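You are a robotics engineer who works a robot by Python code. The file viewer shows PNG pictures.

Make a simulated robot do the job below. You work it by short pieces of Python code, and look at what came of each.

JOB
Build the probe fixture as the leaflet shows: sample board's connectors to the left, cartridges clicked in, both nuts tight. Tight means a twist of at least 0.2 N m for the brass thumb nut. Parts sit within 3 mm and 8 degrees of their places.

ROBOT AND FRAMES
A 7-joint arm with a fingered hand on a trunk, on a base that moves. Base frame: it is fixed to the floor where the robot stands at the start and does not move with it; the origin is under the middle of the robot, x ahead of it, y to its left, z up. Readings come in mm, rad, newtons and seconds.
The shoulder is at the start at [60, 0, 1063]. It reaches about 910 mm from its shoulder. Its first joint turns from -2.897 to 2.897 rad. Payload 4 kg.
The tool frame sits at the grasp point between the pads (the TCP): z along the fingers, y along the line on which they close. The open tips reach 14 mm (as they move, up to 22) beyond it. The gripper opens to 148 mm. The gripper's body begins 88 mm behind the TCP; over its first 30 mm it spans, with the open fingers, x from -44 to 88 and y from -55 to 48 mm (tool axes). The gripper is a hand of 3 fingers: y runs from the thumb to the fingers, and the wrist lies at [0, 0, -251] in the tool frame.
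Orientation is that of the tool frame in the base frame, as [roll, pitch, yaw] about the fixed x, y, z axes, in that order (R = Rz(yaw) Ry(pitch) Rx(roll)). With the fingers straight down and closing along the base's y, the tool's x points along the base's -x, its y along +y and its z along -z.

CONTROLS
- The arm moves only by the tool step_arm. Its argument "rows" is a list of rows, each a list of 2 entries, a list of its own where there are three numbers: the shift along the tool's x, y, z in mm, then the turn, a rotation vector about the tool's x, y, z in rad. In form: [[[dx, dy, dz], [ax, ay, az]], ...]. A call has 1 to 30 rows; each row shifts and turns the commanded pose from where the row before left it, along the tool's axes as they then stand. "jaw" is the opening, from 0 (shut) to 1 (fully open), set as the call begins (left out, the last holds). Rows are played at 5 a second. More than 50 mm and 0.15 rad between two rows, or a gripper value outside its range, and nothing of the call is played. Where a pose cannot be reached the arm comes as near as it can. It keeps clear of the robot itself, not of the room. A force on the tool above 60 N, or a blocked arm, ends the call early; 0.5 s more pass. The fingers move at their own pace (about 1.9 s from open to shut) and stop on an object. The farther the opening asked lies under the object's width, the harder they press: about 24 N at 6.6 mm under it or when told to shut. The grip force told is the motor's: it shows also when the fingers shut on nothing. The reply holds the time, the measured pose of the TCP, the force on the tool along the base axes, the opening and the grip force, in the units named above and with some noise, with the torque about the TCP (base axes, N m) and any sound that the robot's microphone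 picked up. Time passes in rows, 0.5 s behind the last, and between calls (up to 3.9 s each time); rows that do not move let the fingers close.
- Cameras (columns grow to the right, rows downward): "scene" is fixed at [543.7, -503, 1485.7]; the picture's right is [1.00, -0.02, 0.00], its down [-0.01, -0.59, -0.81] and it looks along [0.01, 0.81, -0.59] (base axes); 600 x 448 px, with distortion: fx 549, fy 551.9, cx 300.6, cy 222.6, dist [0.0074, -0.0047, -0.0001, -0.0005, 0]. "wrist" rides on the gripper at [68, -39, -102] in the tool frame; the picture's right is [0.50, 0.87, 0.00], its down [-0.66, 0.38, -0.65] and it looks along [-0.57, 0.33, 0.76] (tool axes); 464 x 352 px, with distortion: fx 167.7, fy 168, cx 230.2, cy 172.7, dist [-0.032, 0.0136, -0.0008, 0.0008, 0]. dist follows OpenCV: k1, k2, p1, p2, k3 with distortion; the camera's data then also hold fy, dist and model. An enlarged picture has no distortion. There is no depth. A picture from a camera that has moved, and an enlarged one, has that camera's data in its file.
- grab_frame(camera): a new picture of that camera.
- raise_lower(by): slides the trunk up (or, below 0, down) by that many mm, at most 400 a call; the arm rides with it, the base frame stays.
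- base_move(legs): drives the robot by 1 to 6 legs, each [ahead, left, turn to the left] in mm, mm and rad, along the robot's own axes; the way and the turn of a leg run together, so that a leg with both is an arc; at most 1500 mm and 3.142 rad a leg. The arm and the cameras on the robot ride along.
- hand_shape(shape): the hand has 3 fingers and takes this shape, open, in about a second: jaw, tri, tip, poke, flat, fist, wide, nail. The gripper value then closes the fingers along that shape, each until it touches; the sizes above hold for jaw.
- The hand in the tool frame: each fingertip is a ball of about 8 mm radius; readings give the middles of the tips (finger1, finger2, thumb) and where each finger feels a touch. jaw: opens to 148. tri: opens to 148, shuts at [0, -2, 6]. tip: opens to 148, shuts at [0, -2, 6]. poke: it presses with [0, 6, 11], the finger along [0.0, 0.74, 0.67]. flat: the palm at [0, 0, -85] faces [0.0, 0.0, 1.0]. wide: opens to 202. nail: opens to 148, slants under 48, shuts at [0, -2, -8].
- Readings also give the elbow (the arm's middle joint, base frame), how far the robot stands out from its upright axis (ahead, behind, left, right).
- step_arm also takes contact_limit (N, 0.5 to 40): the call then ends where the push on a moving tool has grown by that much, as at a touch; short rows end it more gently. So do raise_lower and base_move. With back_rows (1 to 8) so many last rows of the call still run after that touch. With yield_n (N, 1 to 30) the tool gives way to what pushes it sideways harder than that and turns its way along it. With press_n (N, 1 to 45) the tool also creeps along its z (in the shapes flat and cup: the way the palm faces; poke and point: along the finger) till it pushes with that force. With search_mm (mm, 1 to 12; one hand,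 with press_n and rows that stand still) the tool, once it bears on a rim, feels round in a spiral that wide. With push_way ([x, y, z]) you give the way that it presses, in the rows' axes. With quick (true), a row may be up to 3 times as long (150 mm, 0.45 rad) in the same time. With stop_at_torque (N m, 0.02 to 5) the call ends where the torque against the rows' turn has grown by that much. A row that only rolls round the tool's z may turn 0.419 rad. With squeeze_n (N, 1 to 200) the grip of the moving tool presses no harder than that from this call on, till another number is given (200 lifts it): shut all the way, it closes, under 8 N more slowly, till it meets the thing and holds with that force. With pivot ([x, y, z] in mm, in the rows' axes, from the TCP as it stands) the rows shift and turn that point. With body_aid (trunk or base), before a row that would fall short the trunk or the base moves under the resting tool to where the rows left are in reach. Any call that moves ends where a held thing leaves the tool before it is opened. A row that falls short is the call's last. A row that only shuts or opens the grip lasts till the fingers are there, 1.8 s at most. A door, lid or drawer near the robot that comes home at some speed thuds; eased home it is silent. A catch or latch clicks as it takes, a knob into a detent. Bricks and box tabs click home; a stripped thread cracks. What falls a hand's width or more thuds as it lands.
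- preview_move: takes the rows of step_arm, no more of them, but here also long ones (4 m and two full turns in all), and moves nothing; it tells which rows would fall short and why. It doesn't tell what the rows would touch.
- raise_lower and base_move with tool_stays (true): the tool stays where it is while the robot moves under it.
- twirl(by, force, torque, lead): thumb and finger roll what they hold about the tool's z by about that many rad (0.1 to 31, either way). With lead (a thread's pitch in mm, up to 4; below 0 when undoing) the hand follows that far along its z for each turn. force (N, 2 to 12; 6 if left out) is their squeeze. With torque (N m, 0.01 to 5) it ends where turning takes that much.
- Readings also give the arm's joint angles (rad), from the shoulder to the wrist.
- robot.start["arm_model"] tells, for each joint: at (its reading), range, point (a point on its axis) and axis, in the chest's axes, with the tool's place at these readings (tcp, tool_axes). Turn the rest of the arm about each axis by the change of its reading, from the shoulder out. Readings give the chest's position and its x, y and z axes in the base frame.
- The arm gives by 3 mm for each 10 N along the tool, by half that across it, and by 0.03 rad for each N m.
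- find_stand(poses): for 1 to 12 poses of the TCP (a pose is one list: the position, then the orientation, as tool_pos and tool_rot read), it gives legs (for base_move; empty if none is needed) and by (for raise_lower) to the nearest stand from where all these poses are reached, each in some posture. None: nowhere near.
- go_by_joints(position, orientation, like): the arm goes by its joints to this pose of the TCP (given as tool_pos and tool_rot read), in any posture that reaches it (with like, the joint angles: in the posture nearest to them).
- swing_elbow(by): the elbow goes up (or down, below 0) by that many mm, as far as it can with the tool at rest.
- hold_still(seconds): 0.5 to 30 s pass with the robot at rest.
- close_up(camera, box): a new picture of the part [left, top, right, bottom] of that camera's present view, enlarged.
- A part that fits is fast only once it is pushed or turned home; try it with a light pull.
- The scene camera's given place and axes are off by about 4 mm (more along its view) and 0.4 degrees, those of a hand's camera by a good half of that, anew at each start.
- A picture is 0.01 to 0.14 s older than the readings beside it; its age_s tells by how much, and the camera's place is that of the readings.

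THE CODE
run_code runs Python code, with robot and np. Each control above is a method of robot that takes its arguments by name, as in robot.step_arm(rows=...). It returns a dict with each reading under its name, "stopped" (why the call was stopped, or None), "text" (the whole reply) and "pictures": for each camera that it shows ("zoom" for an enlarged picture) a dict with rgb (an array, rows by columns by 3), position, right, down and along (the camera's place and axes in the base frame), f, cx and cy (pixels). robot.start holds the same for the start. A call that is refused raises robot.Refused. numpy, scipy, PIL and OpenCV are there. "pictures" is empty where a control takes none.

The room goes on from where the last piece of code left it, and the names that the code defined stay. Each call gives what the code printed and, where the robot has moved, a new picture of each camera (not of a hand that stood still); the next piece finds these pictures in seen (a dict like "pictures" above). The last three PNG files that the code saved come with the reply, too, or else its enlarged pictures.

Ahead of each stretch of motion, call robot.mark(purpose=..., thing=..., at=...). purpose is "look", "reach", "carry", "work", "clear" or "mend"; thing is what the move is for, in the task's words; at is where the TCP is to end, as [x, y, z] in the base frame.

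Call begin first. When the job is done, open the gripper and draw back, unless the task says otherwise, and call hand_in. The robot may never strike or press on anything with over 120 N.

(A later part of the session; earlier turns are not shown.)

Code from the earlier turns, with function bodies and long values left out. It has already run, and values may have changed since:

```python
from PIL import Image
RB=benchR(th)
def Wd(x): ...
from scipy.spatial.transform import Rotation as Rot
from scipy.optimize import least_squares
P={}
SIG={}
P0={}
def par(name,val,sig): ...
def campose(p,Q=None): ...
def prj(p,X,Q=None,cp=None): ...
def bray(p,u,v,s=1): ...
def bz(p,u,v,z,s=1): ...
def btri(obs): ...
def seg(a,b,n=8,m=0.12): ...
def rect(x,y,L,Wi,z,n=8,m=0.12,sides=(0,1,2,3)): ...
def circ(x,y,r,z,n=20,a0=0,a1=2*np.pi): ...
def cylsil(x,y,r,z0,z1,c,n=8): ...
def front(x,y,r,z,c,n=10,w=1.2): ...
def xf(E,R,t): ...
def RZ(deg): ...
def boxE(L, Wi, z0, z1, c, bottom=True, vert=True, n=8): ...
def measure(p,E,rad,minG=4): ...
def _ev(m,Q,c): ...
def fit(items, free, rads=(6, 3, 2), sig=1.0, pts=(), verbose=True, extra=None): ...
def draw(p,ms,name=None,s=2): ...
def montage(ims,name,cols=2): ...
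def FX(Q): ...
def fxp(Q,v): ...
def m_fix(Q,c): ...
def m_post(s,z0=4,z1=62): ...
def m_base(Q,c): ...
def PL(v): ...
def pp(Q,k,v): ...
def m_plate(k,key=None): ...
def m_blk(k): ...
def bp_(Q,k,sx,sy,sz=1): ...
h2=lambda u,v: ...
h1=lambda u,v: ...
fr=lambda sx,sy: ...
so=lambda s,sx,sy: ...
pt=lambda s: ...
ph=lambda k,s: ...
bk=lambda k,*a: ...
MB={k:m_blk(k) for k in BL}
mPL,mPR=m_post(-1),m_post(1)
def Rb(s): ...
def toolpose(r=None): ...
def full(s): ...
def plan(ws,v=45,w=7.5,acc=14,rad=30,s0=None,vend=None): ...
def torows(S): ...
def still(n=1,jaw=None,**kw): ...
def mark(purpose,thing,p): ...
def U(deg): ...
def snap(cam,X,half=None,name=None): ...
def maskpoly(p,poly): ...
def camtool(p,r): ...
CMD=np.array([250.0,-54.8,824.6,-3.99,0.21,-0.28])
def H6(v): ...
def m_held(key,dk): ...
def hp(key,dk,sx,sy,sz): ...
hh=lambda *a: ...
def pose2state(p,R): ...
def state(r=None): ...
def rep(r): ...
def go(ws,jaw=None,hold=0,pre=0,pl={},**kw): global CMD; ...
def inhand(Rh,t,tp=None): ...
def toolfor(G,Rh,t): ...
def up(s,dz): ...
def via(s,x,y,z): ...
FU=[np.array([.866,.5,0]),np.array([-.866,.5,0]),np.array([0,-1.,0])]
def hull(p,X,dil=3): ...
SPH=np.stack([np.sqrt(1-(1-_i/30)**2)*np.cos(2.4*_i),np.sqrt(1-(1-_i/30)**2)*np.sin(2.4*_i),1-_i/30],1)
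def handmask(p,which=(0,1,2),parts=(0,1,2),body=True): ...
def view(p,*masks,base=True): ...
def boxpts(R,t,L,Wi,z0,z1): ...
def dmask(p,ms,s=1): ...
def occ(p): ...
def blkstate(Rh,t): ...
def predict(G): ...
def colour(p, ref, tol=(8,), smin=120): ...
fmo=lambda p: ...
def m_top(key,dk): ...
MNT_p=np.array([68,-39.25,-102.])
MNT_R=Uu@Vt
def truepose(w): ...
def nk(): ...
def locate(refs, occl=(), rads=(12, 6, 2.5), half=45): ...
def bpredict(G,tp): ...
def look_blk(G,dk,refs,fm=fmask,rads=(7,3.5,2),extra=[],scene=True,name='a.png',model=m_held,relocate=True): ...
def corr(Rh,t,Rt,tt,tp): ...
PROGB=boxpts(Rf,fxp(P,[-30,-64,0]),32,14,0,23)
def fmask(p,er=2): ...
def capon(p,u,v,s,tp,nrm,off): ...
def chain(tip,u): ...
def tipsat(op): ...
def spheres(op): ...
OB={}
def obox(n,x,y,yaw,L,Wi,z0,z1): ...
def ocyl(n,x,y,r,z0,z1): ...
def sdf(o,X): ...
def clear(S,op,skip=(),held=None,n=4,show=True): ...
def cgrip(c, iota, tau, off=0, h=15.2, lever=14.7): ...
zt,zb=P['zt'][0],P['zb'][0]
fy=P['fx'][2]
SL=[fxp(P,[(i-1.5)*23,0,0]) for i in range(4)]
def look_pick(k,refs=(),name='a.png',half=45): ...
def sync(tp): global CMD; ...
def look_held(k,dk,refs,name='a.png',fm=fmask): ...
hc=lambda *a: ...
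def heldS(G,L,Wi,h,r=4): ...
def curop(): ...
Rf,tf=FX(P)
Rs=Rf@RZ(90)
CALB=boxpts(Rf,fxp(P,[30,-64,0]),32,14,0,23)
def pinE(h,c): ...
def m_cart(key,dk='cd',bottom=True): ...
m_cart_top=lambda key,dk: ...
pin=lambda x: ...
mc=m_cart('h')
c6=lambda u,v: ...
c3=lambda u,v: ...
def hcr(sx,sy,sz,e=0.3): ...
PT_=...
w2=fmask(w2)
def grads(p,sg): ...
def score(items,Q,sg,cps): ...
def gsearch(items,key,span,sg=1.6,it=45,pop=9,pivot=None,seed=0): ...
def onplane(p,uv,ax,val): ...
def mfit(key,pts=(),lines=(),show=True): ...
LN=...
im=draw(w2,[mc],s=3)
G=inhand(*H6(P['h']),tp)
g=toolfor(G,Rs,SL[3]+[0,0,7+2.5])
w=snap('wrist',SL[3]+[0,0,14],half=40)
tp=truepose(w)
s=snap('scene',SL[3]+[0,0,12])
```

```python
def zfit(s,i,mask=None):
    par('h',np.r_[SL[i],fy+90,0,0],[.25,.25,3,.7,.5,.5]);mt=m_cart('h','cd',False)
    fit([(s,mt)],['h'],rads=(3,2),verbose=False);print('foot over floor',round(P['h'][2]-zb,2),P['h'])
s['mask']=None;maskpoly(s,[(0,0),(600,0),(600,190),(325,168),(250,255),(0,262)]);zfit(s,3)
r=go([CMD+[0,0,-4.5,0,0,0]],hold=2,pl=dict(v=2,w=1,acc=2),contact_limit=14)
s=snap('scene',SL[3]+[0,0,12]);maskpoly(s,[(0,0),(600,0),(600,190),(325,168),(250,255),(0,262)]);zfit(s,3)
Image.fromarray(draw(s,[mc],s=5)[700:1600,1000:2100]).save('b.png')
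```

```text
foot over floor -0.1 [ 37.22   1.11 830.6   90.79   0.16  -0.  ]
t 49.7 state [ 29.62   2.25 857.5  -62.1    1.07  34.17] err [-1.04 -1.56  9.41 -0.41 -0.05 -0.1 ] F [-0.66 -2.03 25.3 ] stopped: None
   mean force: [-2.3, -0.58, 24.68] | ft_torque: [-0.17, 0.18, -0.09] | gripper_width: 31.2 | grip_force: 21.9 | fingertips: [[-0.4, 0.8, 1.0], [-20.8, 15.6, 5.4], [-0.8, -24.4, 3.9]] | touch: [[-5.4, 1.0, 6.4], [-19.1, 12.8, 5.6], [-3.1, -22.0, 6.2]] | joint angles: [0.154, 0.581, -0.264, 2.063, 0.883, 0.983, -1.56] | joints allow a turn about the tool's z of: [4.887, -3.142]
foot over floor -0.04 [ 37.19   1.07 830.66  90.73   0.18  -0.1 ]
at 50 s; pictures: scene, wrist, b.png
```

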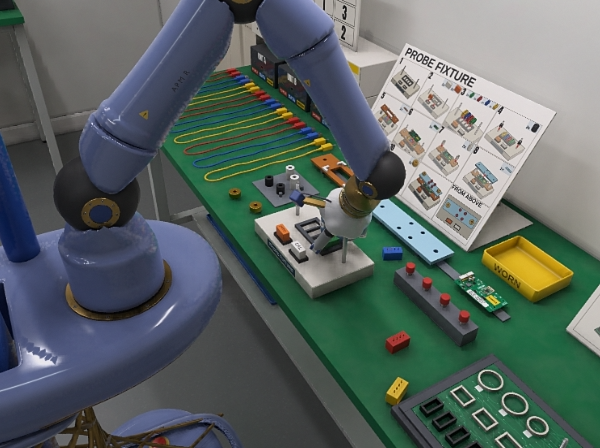

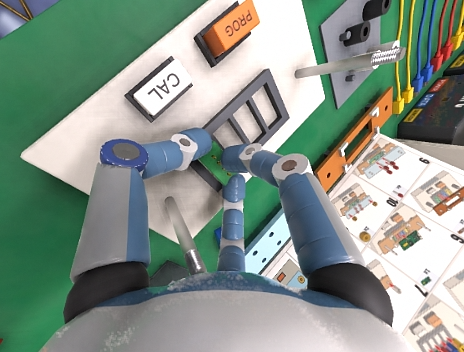

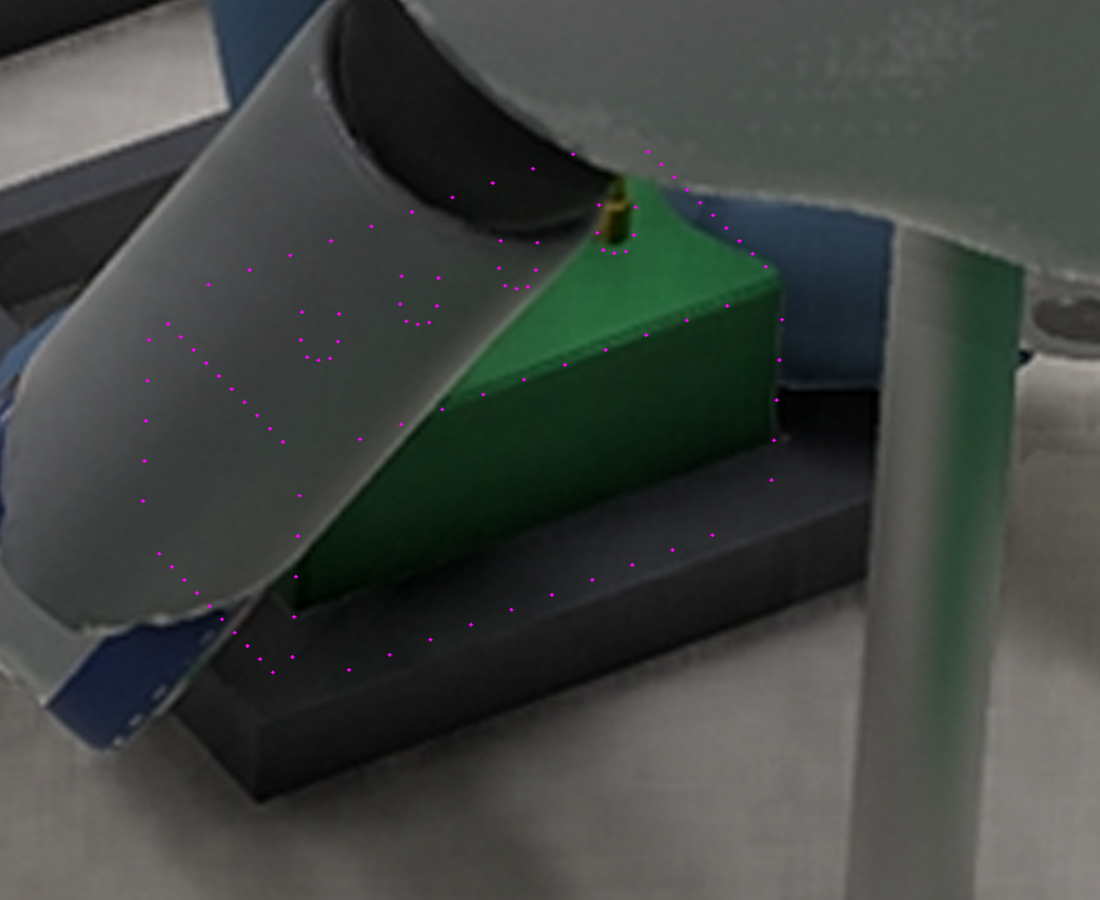

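```python
obox('green',*SL[3][:2],fy+90,36,18,zb,zb+19);obox('pins3',*SL[3][:2],fy+90,24,2.4,zb,zb+25)
mark('clear','green pin block',up(CMD,60))
r=go([CMD+[0,0,10,0,0,0]],pl=dict(v=6,acc=6))
r=still(1,jaw=48)
ri=locate([([-10,0,835],m_fix),([87,1,850],mPR)],[boxpts(Rs,SL[3],39,21,0,32),PROGB,CALB]);sync(truepose(ri[0][0]));print(CMD)
g=cgrip([*P['red'][:2],zt],P['red'][2]+90,0,h=15.5)
ws=[via(CMD,CMD[0],CMD[1],950),via((CMD+g)/2,150,-5,950),via(g,g[0]-8,g[1],875),up(g,30),g]
S=plan(ws,s0=CMD,v=42,acc=11,rad=35);print(len(S));clear(S[1:],54,skip=('red',))
```

```text
t 50.6 state [ 28.77   2.37 857.5  -61.94   1.03  34.01] err [-1.89 -1.44 -0.59 -0.25 -0.09 -0.27] F [ 1.72 -1.85 -0.1 ] stopped: None
   ft_torque: [-0.04, 0.02, 0.0] | gripper_width: 31.2 | grip_force: 22.5 | fingertips: [[-0.4, 0.8, 1.0], [-20.8, 15.6, 5.4], [0.7, -25.5, 4.1]] | touch: [[-5.3, 1.4, 7.1], [-19.2, 12.2, 4.5], [-2.5, -21.1, 4.0]] | joint angles: [0.15, 0.576, -0.264, 2.066, 0.88, 0.979, -1.555] | joints allow a turn about the tool's z of: [4.887, -3.142]
t 52.1 state [ 28.69   3.67 857.2  -61.91   1.29  33.97] err [-1.97 -0.14 -0.89 -0.22  0.17 -0.3 ] F [0.27 1.11 0.2 ] stopped: None
   mean force: [-0.13, -0.62, 1.86] | ft_torque: [0.0, -0.03, 0.01] | gripper_width: 53.2 | grip_force: 0.9 | fingertips: [[27.1, 15.9, 6.7], [-29.0, 17.3, 5.6], [0.3, -37.0, 6.3]] | touch: [-, [-30.5, 13.0, 11.0], -] | joint angles: [0.152, 0.576, -0.26, 2.066, 0.883, 0.977, -1.56] | joints allow a turn about the tool's z of: [4.887, -3.142]
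[ 26.49   2.85 857.76 -61.87   1.35  34.1 ]
14
  clearance [(3.0, 'green', 'f2.2', np.float64(0.0)), (3.7, 'frame', 'f2.2', np.float64(0.0)), (7.5, 'bench', 'f0.2', np.float64(12.0)), (8.9, 'cal', 'f2.2', np.float64(0.0))]
at 52 s; pictures: scene, wrist, 174_zoom.png, 175_zoom.png
```

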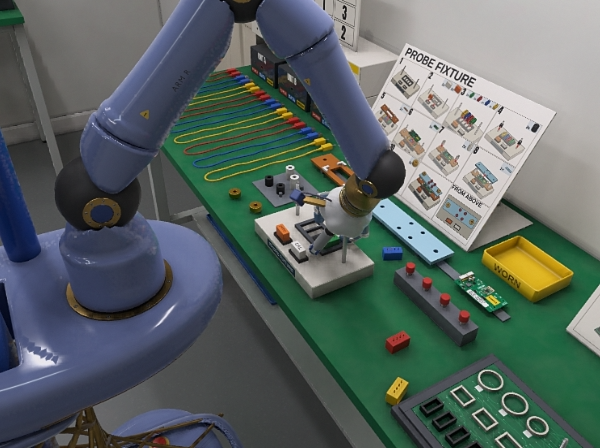

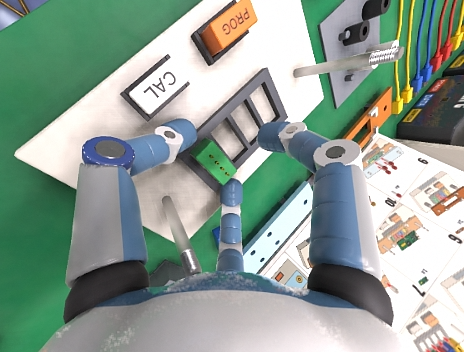

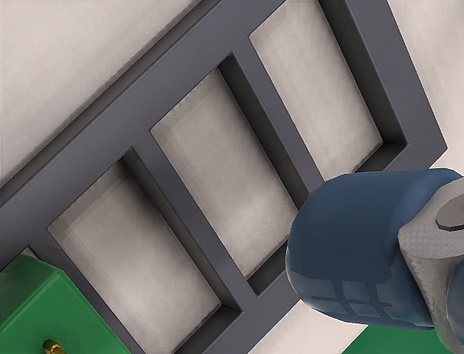

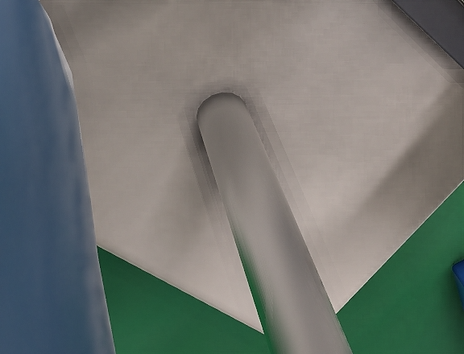

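```python
def fastscore(ri,sg):
    pre=[]
    for p,m in ri:
        c,R=campose(p);E,M=_ev(m,P,c);E=E[M];uv=prj(p,E[:,:3]);H,Wp=p['rgb'].shape[:2]
        ok=(uv[:,0]>-30)&(uv[:,0]<Wp+30)&(uv[:,1]>-30)&(uv[:,1]<H+30);E=E[ok];uv=uv[ok]
        t=prj(p,E[:,:3]+.1*E[:,3:])-uv;t/=np.linalg.norm(t,axis=1)[:,None]+1e-9;pre.append((p,c,R,E[:,:3],t,grads(p,sg)))
    def f(D):
        tot=np.zeros(len(D))
        for p,c,R,X,t,Gm in pre:
            Y=(X[None]-c-D[:,None])@R;H,Wp=Gm.shape[:2]
            u=np.clip(np.round(p['cx']+p['f']*Y[...,0]/Y[...,2]).astype(int),0,Wp-1);v=np.clip(np.round(p['cy']+p['f']*Y[...,1]/Y[...,2]).astype(int),0,H-1)
            T=Gm[v,u];n2=T[...,0]*t[:,1]**2-2*T[...,1]*t[:,0]*t[:,1]+T[...,2]*t[:,0]**2;t2=T[...,0]+T[...,2]-n2
            g=np.maximum(np.sqrt(np.maximum(n2,0))-2*np.sqrt(np.maximum(t2,0)),0);g=g/(g+4);ok=(u>0)&(u<Wp-1)&(v>0)&(v<H-1)
            if p.get('mask') is not None: ok&=~p['mask'][v,u]
            tot+=(g*ok).sum(1)
        return tot
    return f
def grid(sx,sy,sz,st):
    return np.stack(np.meshgrid(*[np.arange(-a,a+1e-6,st) for a in (sx,sy,sz)],indexing='ij'),-1).reshape(-1,3)
def locate(refs,occl=(),half=45,name=None):
    k=nk();par(k,np.zeros(6),[1.5,1.5,1.5,1.5,1.5,1.5]);ri=[]
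    for X,mm in refs:
        q=snap('wrist',X,half=half);ri.append((view(q,handmask(q),*[hull(q,e,6) for e in occl]),mm))
    D=grid(4,4,3.2,0.4);sc=fastscore(ri,2.5)(D)-0.08*(D*D).sum(1);d=D[sc.argmax()]
    P[k][:3]=RB@d
    fit(ri,[k],rads=(4,2.5),verbose=False)
    if name: montage([dmask(p,[m]) for p,m in ri],name)
    return ri
ri=locate([([-10,0,835],m_fix),([87,1,850],mPR),([30,-60,835],m_fix)],[boxpts(Rs,SL[3],39,21,0,26),PROGB,CALB],name='a.png');tp=truepose(ri[0][0]);print(pose2state(*tp),P[nk()])
```

```text
[ 30.23   2.99 857.54 -61.86   1.36  34.02] [ 1.3  -2.95 -0.16 -0.68 -0.56  0.36]
at 52 s; pictures: a.png
```

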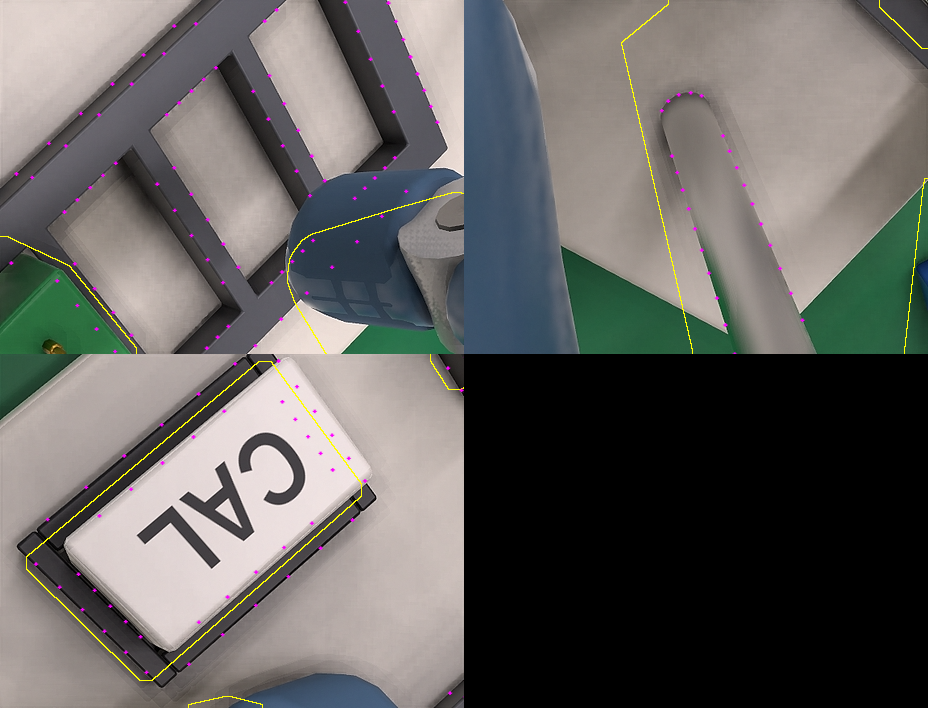

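```python
sync(tp)
ws=[via(CMD,CMD[0],CMD[1],950),via((CMD+g)/2,150,-5,950),via(g,g[0]-8,g[1],875),up(g,30),g]
mark('reach','red pin block',g)
r=go(ws,jaw=54,hold=1,pl=dict(v=42,acc=11,rad=35))
def m_cblk(k):
    def m(Q,c):
        L,Wi,h=Q['cd'];R=RZ(Q[k][2]);t=np.array([Q[k][0],Q[k][1],Q['zt'][0]]);cl=R.T@(c-t)
        E,M=boxE(L,Wi,0,h,cl,n=10);E2=pinE(h,cl);return xf(np.vstack([E,E2]),R,t),np.r_[M,np.ones(len(E2),bool)]
    return m
for k in ('red','blue','yel'): MB[k]=m_cblk(k)
tp=look_pick('red')
```

```text
t 55.1 state [259.14 -14.99 821.5  -57.84  -0.21   0.27] err [-1.77  0.81 -0.77 -0.15 -0.21  0.27] F [-0.16  0.54 -0.1 ] stopped: None
   ft_torque: [0.01, 0.02, 0.02] | gripper_width: 53.8 | grip_force: 0.1 | fingertips: [[30.1, 17.1, 6.1], [-31.3, 19.0, 7.0], [0.2, -34.9, 6.0]] | joint angles: [0.246, 0.646, -0.419, 1.944, 0.424, 0.644, -1.496] | joints allow a turn about the tool's z of: [5.061, -2.793]
true tool [261.45 -15.81 822.15 -57.85  -0.23   0.41] err [ 0.54 -0.02 -0.12 -0.16 -0.23  0.41] noise [ 0.89 -1.23 -0.62 -0.11  0.46  0.48]
at 55 s; pictures: scene, wrist, a.png
```

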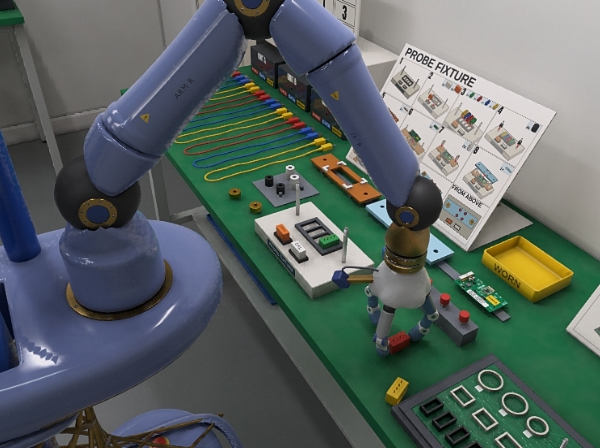

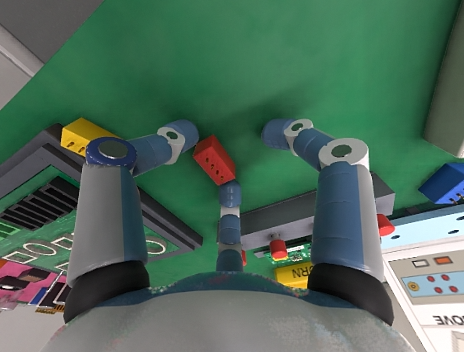

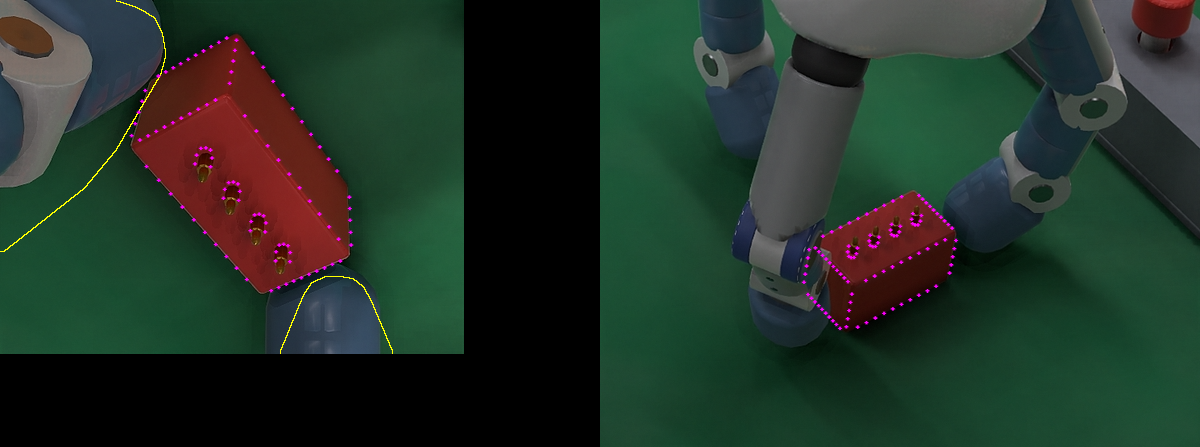

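```python
sync(tp);nprev=P[nk()].copy();wprev=snap('wrist',[*P['red'][:2],zt+10])
r=still(9,jaw=0,squeeze_n=7)
def carry_pose(w,tp):
    # the arm has not moved: give this picture the camera place found before
    k=nk();par(k,np.zeros(6),[1.5]*6)
    c,R=tp[0]+tp[1]@MNT_p,tp[1]@MNT_R;campose(w);P[k][:3]=Wd(c)-np.array(w['position']);P[k][3:]=1000*Rot.from_matrix(RB@R@w['_Rn'].T).as_rotvec()
def smask(s,tp,v,extra=(),parts=(0,1,2)):
    s['tp']=tp;c=campose(s)[0];u=(c-v[:3])[:2];u/=np.linalg.norm(u)
    near=[i for i in range(3) if (tp[0]+tp[1]@(s['tips'][i]+25*FU[i])-v[:3])[:2]@u>8]
    t,R=tp;m=np.zeros(s['rgb'].shape[:2],bool)
    for i in near:
        ch=chain(s['tips'][i],FU[i])
        for j,(r0,r1) in enumerate([(12,13),(13,12),(12,8)]): m|=hull(s,np.vstack([ch[j]+r0*SPH,ch[j+1]+r1*SPH])@R.T+t,1)
    m|=hull(s,np.vstack([SPH*[46,46,16]+[0,0,-103],SPH*46+[0,0,-260]])@R.T+t)
    return view(s,m,*[hull(s,e) for e in extra if (e.mean(0)-v[:3])[:2]@u>0])
def fit_held(v,tp,span,fm=fmask,model=m_cart,extra=(),dk='cd',name='a.png',scene=True):
    par('h',v,[3,3,3,6,6,6]);m=model('h',dk);c=v[:3]+[0,0,10]
    its=[(fm(snap('wrist',c,half=40)),m)]
    if scene: its.append((smask(fm(snap('scene',c)),tp,v,extra),m))
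    sc=gsearch(its,'h',span,pivot=[0,0,15],it=35,pop=8);fit(its,['h'],rads=(2.5,2),verbose=False);print('was',v,'\nheld',P['h'],round(sc,1))
    ims=[dmask(its[0][0],[m],2)]+([dmask(its[1][0],[m],3)[318:1026,440:1368]] if scene else []);montage(ims,name)
    return inhand(*H6(P['h']),tp),its
carry_pose(snap('wrist',[*P['red'][:2],zt+10]),tp)
G,its=fit_held(np.r_[P['red'][0]-2,P['red'][1],zt+.5,P['red'][2],0,0],tp,[3.5,3,2,6,5,7])
```

```text
t 57.8 state [259.1  -14.85 821.3  -57.84  -0.21   0.27] err [-2.35  0.96 -0.85  0.01  0.01 -0.14] F [0.81 0.24 0.3 ] stopped: None
   mean force: [0.16, 0.18, 0.2] | ft_torque: [0.01, 0.03, 0.01] | gripper_width: 29.6 | grip_force: 4.2 | fingertips: [[3.4, 2.2, 3.0], [-22.9, 15.1, 6.7], [0.3, -26.9, 6.7]] | touch: [[-4.3, -2.3, 4.3], [-20.1, 9.7, 6.0], [-3.3, -22.5, 5.4]] | joint angles: [0.246, 0.646, -0.419, 1.944, 0.424, 0.644, -1.497] | joints allow a turn about the tool's z of: [5.061, -2.793]
was [273.6  -15.2  801.47  92.31   0.     0.  ] 
held [272.96 -16.99 801.98  94.63  -2.38   3.2 ] 89.3
at 58 s; pictures: scene, wrist, a.png
```

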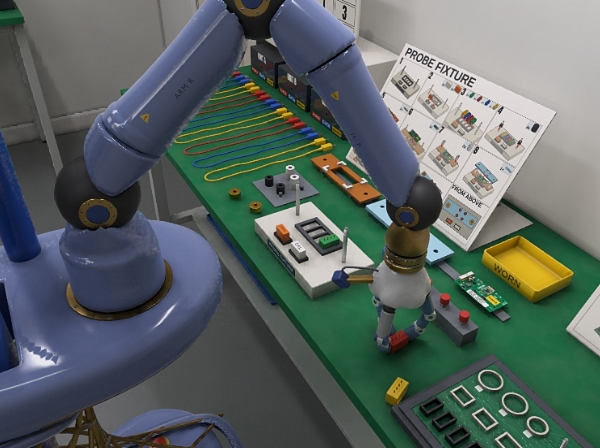

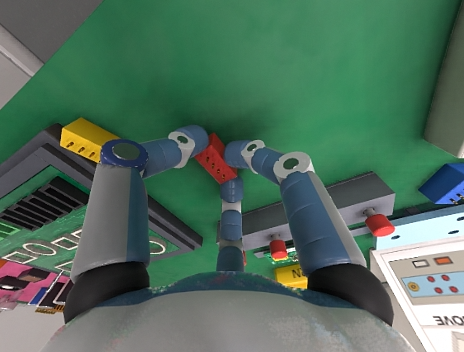

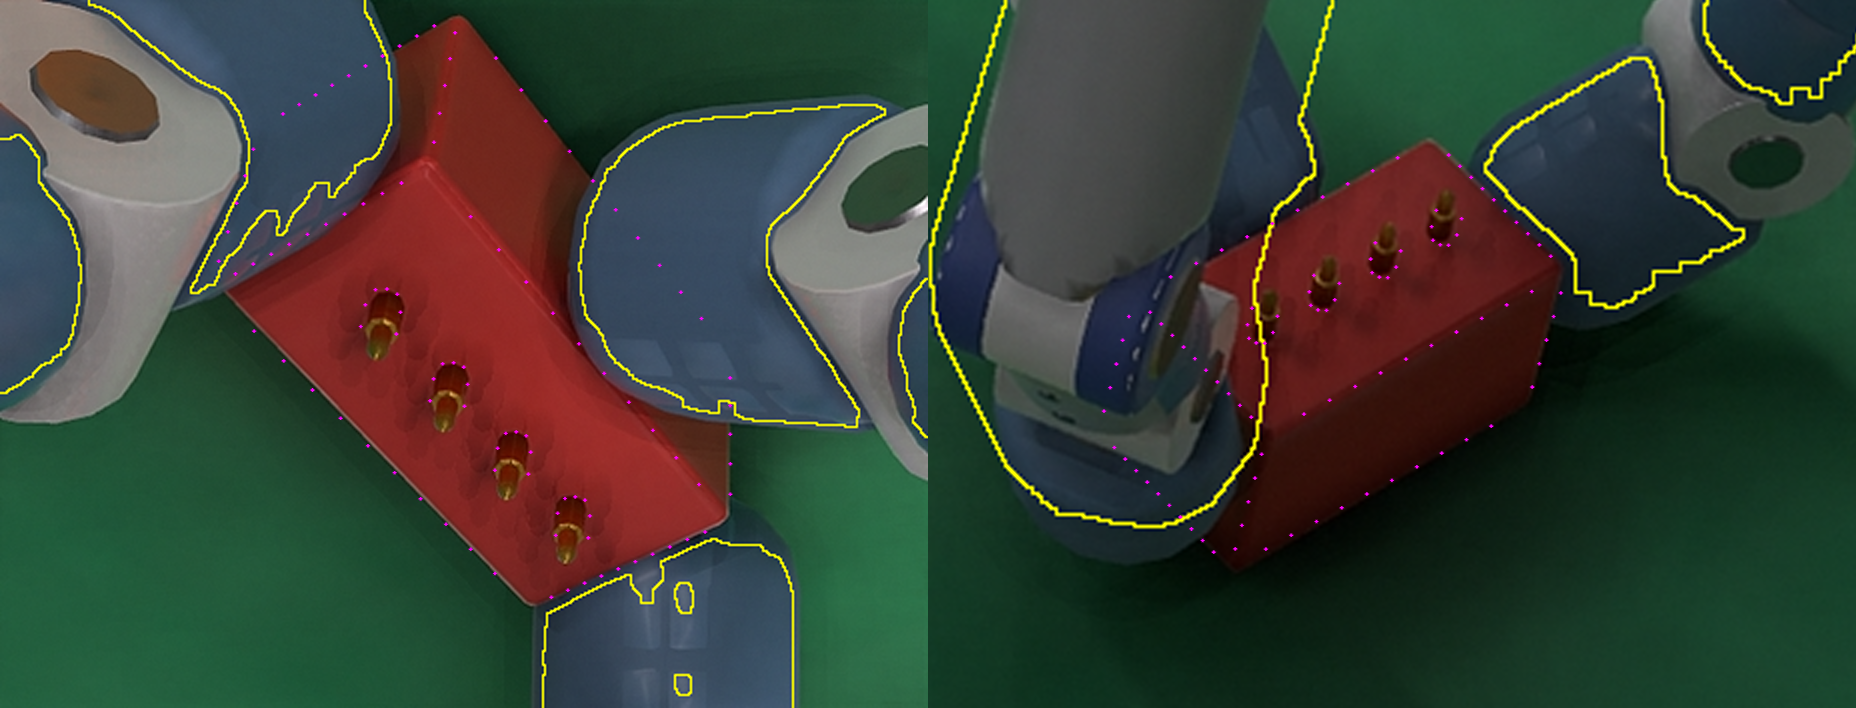

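```python
OB.pop('red')
g=toolfor(G,Rs,SL[2]+[0,0,7+5]);print(g)
ws=[up(CMD,40),via((CMD+g)/2,150,-5,950),via(g,g[0]+5,g[1],950),up(g,35),g]
S=plan(ws,s0=CMD,v=42,acc=11,rad=35);print(len(S));cl=clear(S[2:],curop(),held=heldS(G,36,18,19))
assert cl[0][0]>3
mark('carry','red pin block',g)
r=go(ws,hold=1,pl=dict(v=42,acc=11,rad=35))
def seated(i): return boxpts(Rs,SL[i],36,18,0,25)
def hover_blk(G,extra,refs,span=[1.5,1.5,1.5,3,3,5],fm=fmask,model=m_cart):
    v=bpredict(G,(CMD[:3],Rb(CMD)));ri=locate(refs,[boxpts(*H6(v),39,21,0,26)]+extra,name='b.png');tp=truepose(ri[0][0])
    print('true tool',pose2state(*tp),'err',pose2state(*tp)-CMD);sync(tp)
    G,its=fit_held(bpredict(G,tp),tp,span,fm,model,extra);return G,tp,its
REF=[([-20,0,835],m_fix),([-27,-60,835],m_fix),([-82,0,850],mPL),([30,-20,835],m_fix)]
G,tp,its=hover_blk(G,[PROGB,CALB,seated(3)],REF);print('slot',SL[2])
```

```text
[  1.76   2.23 862.23 -61.84   1.96  -2.94]
15
  clearance [(5.0, 'frame', 'held', np.float64(12.0)), (5.0, 'green', 'held', np.float64(11.6)), (12.0, 'base', 'held', np.float64(12.0)), (12.8, 'pins3', 'held', np.float64(10.8))]
t 61.2 state [  0.87   0.55 861.8  -61.56   1.69  -2.93] err [-0.89 -1.68 -0.43  0.28 -0.27  0.01] F [-0.54 -0.16 -0.8 ] stopped: None
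   ft_torque: [-0.04, -0.01, -0.02] | gripper_width: 29.2 | grip_force: 4.9 | fingertips: [[2.1, 2.7, 2.9], [-24.0, 13.9, 5.7], [0.3, -26.9, 6.7]] | touch: [[-4.1, -2.2, 3.7], [-21.5, 9.0, 5.9], [-2.9, -21.9, 6.0]] | joint angles: [-0.482, 0.422, -0.443, 2.166, 0.229, 0.574, -0.613] | joints allow a turn about the tool's z of: [4.363, -3.665]
true tool [  2.34   0.39 862.31 -61.37   1.77  -2.9 ] err [ 0.58 -1.84  0.08  0.47 -0.19  0.04]
was [ 14.9   -0.81 842.78  91.1   -0.22   0.03] 
held [ 15.03  -1.65 842.95  89.87  -0.99   2.29] 82.2
slot [ 14.32   1.   830.7 ]
at 61 s; pictures: scene, wrist, b.png, a.png
```

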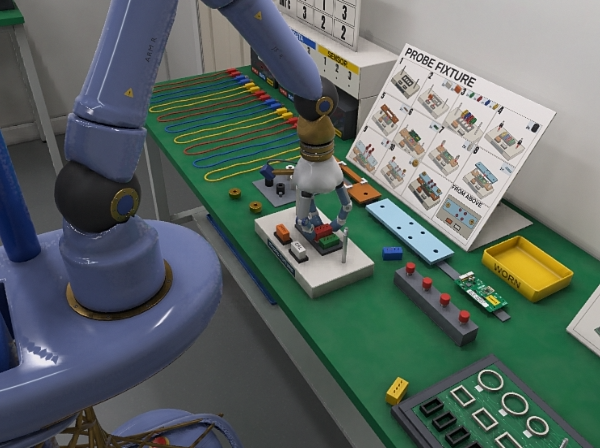

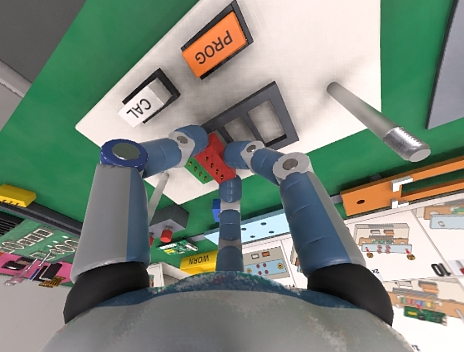

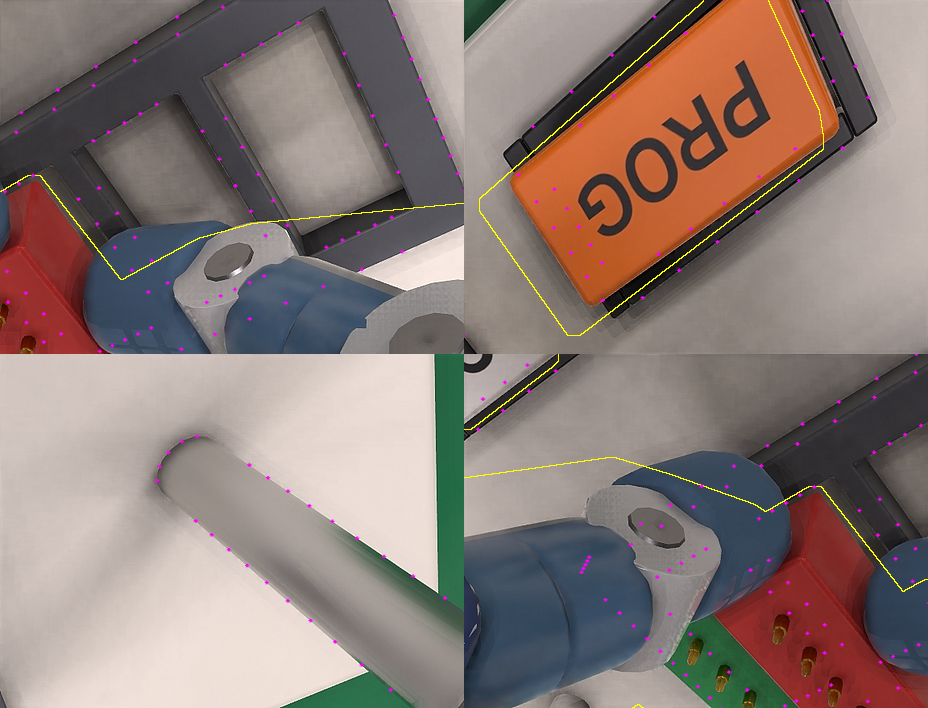

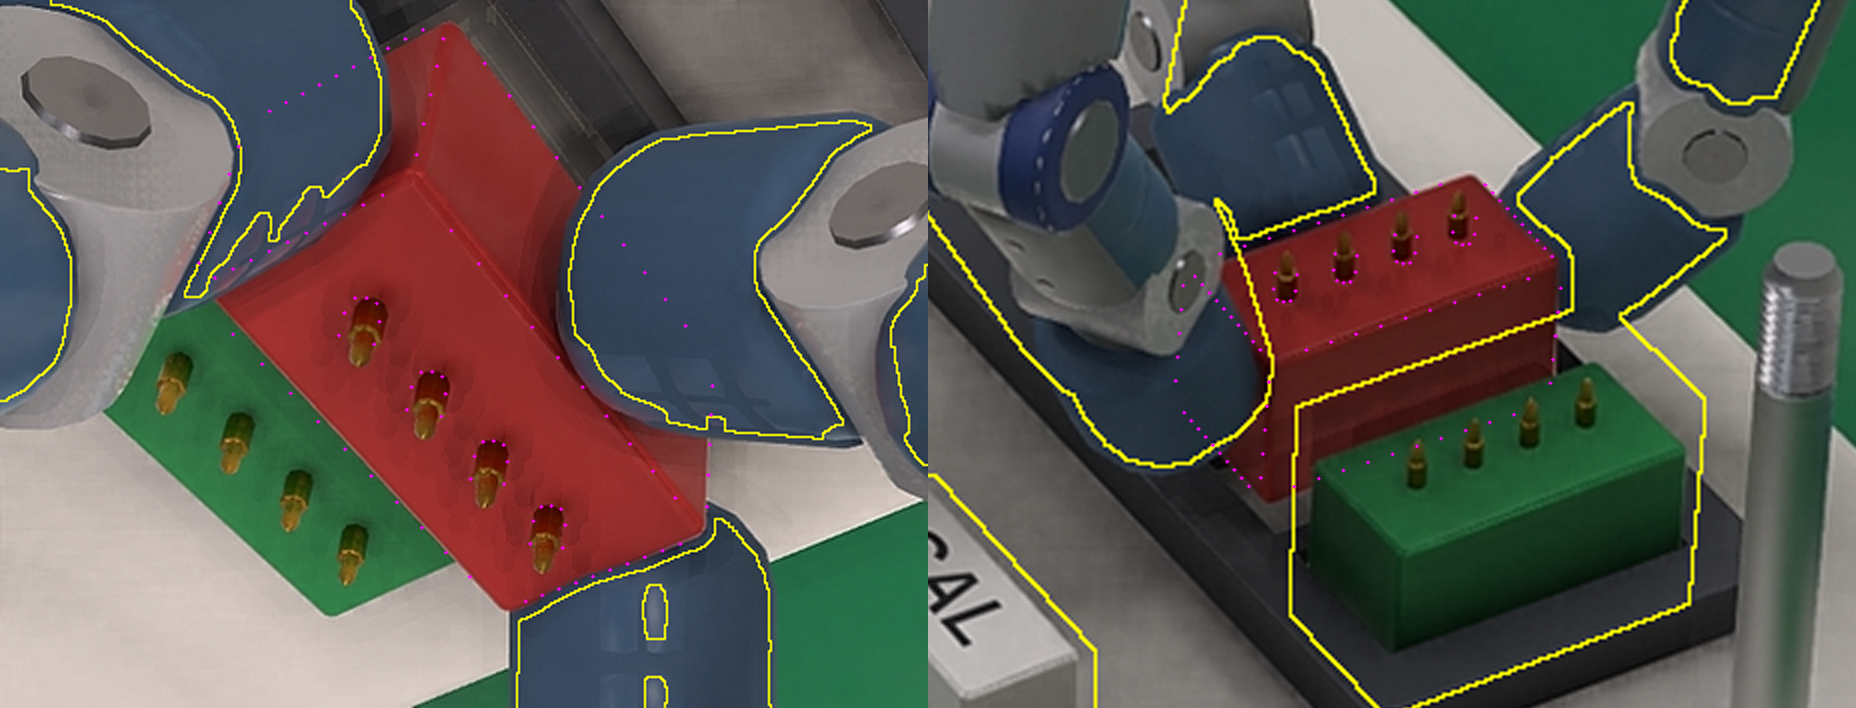

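```python
P['h']=0.7*P['h']+0.3*P0['h'];G=inhand(*H6(P['h']),tp)
g=toolfor(G,Rs,SL[2]+[0,0,7+2.5]);print(g-CMD)
r=go([g,up(g,-10.5)],hold=1,pl=dict(v=3.5,w=1.5,acc=3,rad=0.5),contact_limit=3)
s=snap('scene',SL[2]+[0,0,12]);P['h']=np.r_[SL[2],fy+90,0,0];Image.fromarray(draw(s,[mc],s=4)[500:1300,700:1700]).save('b.png')
```

```text
[-1.23  2.05 -3.04  0.4   0.79 -1.59]
CMD reset
t 62.7 state [  0.01   3.98 855.3  -61.33   2.63  -4.5 ] err [0. 0. 0. 0. 0. 0.] F [0.02 0.45 0.1 ] stopped: stopped in row 5: the force on the tool changed by as much as was asked; the commanded pose now lies on the row's line, as far along as the tool got
   ft_torque: [-0.03, -0.01, 0.0] | gripper_width: 29.1 | grip_force: 6.3 | fingertips: [[0.9, 0.9, 3.2], [-23.2, 13.9, 4.7], [0.3, -26.9, 6.7]] | touch: [[-4.6, -2.8, 4.0], [-20.3, 8.7, 5.6], [-3.6, -22.7, 6.3]] | joint angles: [-0.513, 0.443, -0.456, 2.169, 0.208, 0.541, -0.572] | joints allow a turn about the tool's z of: [4.363, -3.665] | stopped in row 5: the force on the tool changed by as much as was asked; the commanded pose now lies on the row's line, as far along as the tool got
at 63 s; pictures: scene, wrist, b.png
```

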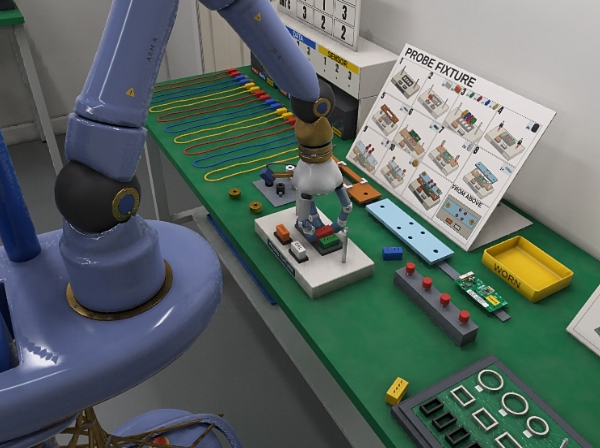

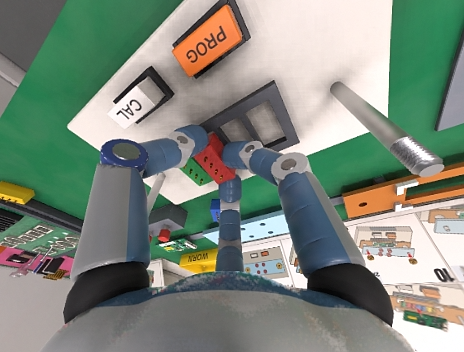

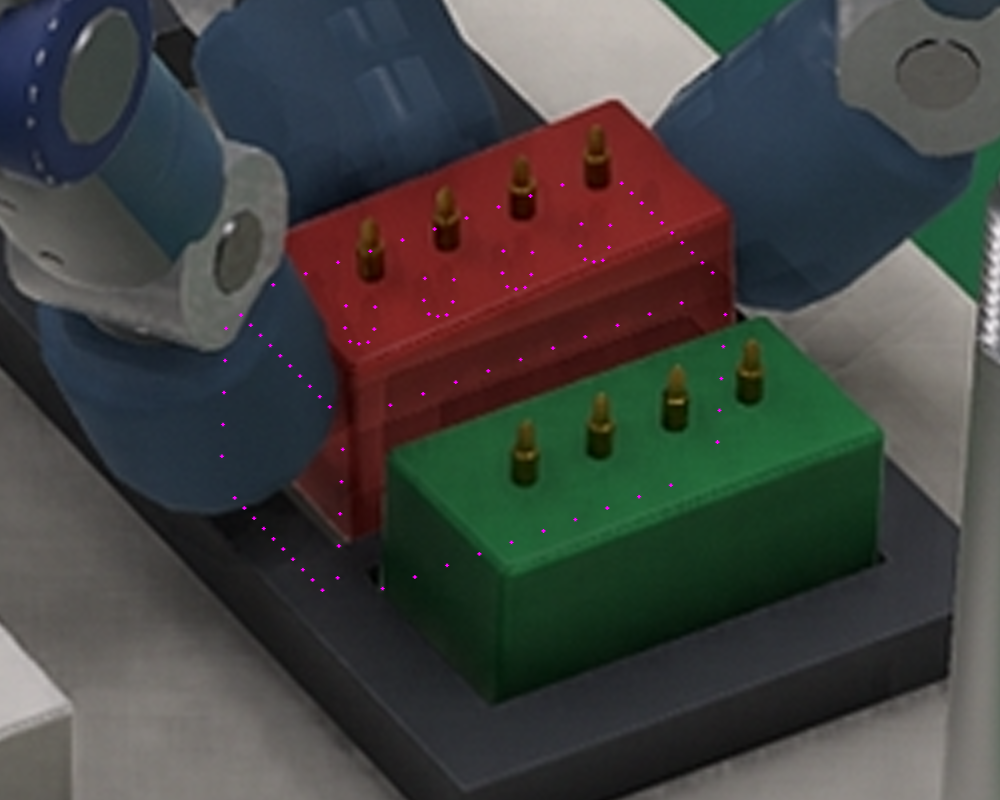

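```python
G,tp,its=hover_blk(G,[PROGB,CALB,seated(3)],REF,span=[2,2,2.5,3,5,5]);print('slot',SL[2])
```

```text
true tool [  1.15   3.45 855.96 -61.32   2.61  -4.55] err [ 1.14 -0.53  0.66  0.01 -0.02 -0.05]
was [ 14.36   1.95 836.9   90.28   0.09  -0.05] 
held [ 14.22   1.78 837.49  90.43   1.93   2.02] 81.1
slot [ 14.32   1.   830.7 ]
at 63 s; pictures: b.png, a.png
```

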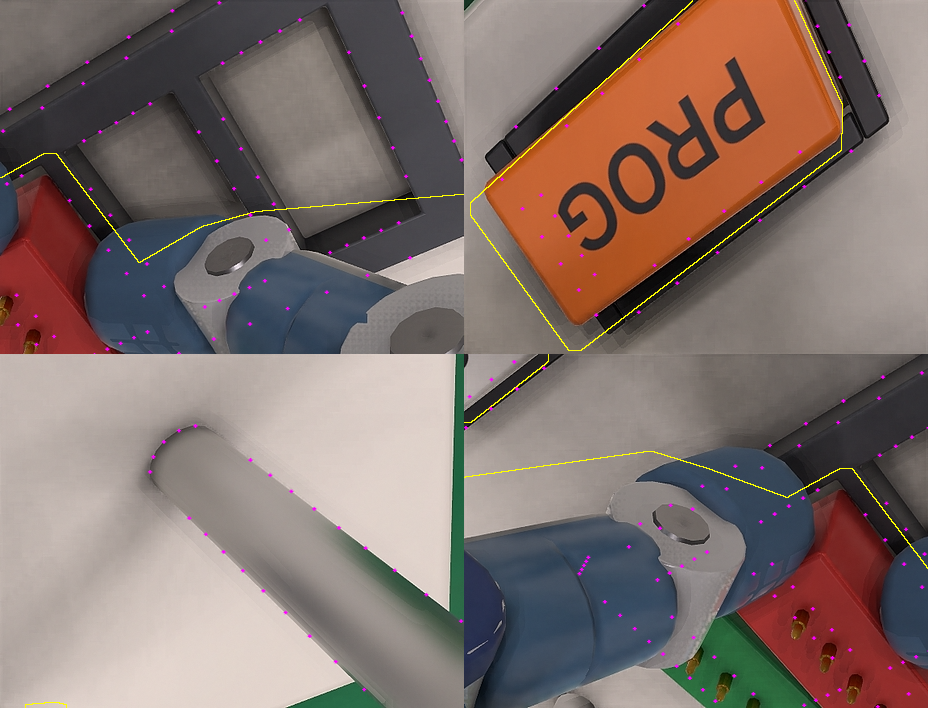

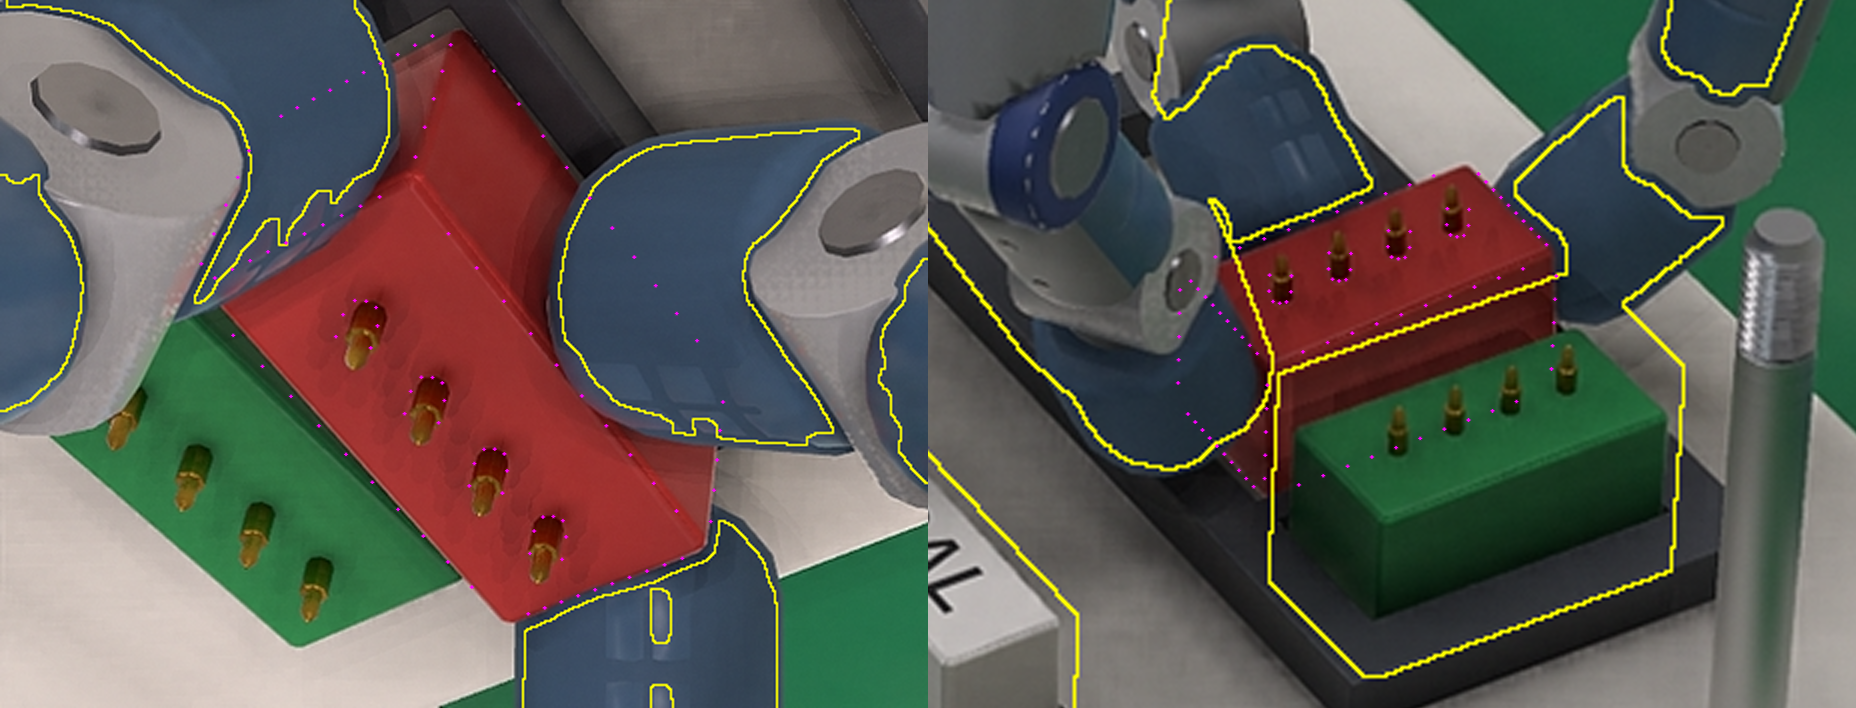

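```python
a=CMD+[0,-0.6,-0.3,0,-0.3,0]
r=go([a,up(a,-7.3)],hold=1,pl=dict(v=2,w=1,acc=2,rad=0.3),contact_limit=4)
s=snap('scene',SL[2]+[0,0,12]);P['h']=np.r_[SL[2],fy+90,0,0];Image.fromarray(draw(s,[mc],s=4)[500:1300,700:1700]).save('b.png')
```

```text
CMD reset
t 64.0 state [ -1.69   4.   854.4  -61.33   2.69  -4.6 ] err [0. 0. 0. 0. 0. 0.] F [-0.12 -0.85  1.  ] stopped: stopped in row 4: the force on the tool changed by as much as was asked; the commanded pose now lies on the row's line, as far along as the tool got
   ft_torque: [0.0, -0.05, -0.03] | gripper_width: 28.6 | grip_force: 6.4 | fingertips: [[1.7, -0.1, 3.1], [-22.4, 13.2, 5.1], [-0.2, -27.6, 6.2]] | touch: [[-4.0, -2.5, 4.4], [-20.7, 9.0, 5.0], [-2.9, -23.5, 6.2]] | joint angles: [-0.513, 0.445, -0.454, 2.169, 0.208, 0.538, -0.571] | joints allow a turn about the tool's z of: [4.363, -3.665] | stopped in row 4: the force on the tool changed by as much as was asked; the commanded pose now lies on the row's line, as far along as the tool got
at 64 s; pictures: scene, wrist, b.png
```

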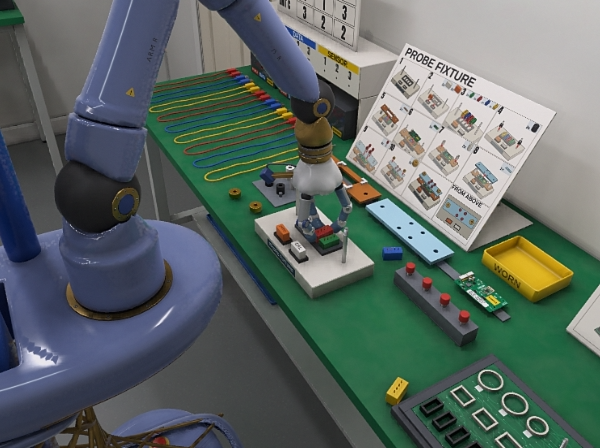

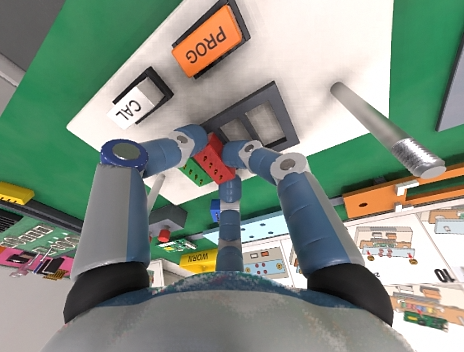

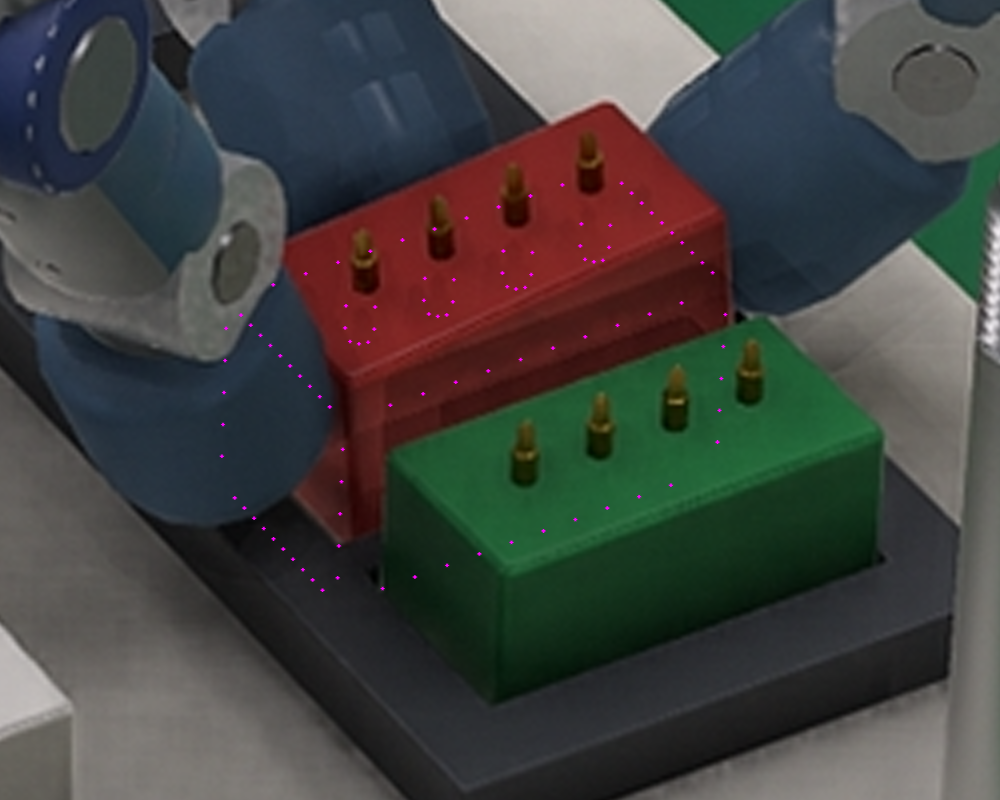

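```python
G,tp,its=hover_blk(G,[PROGB,CALB,seated(3)],REF,span=[2,2,2.5,3,5,5]);print('slot',SL[2])
Rh,t=H6(P['h']);print(np.array([Rf.T@(Rh@np.array([a*18,b*9,0])+t-SL[2]) for a in(-1,1) for b in(-1,1)]))
```

```text
true tool [  1.06   3.45 855.17 -61.36   2.61  -4.64] err [ 2.74 -0.55  0.77 -0.03 -0.08 -0.03]
was [ 14.15   1.77 836.71  90.4    1.93   1.93] 
held [ 14.5    2.12 836.77  90.26   4.08   0.47] 80.2
slot [ 14.32   1.   830.7 ]
[[  9.07 -16.89   4.72]
 [ -8.93 -16.78   4.86]
 [  9.32  19.02   7.28]
 [ -8.68  19.13   7.42]]
at 64 s; pictures: b.png, a.png
```

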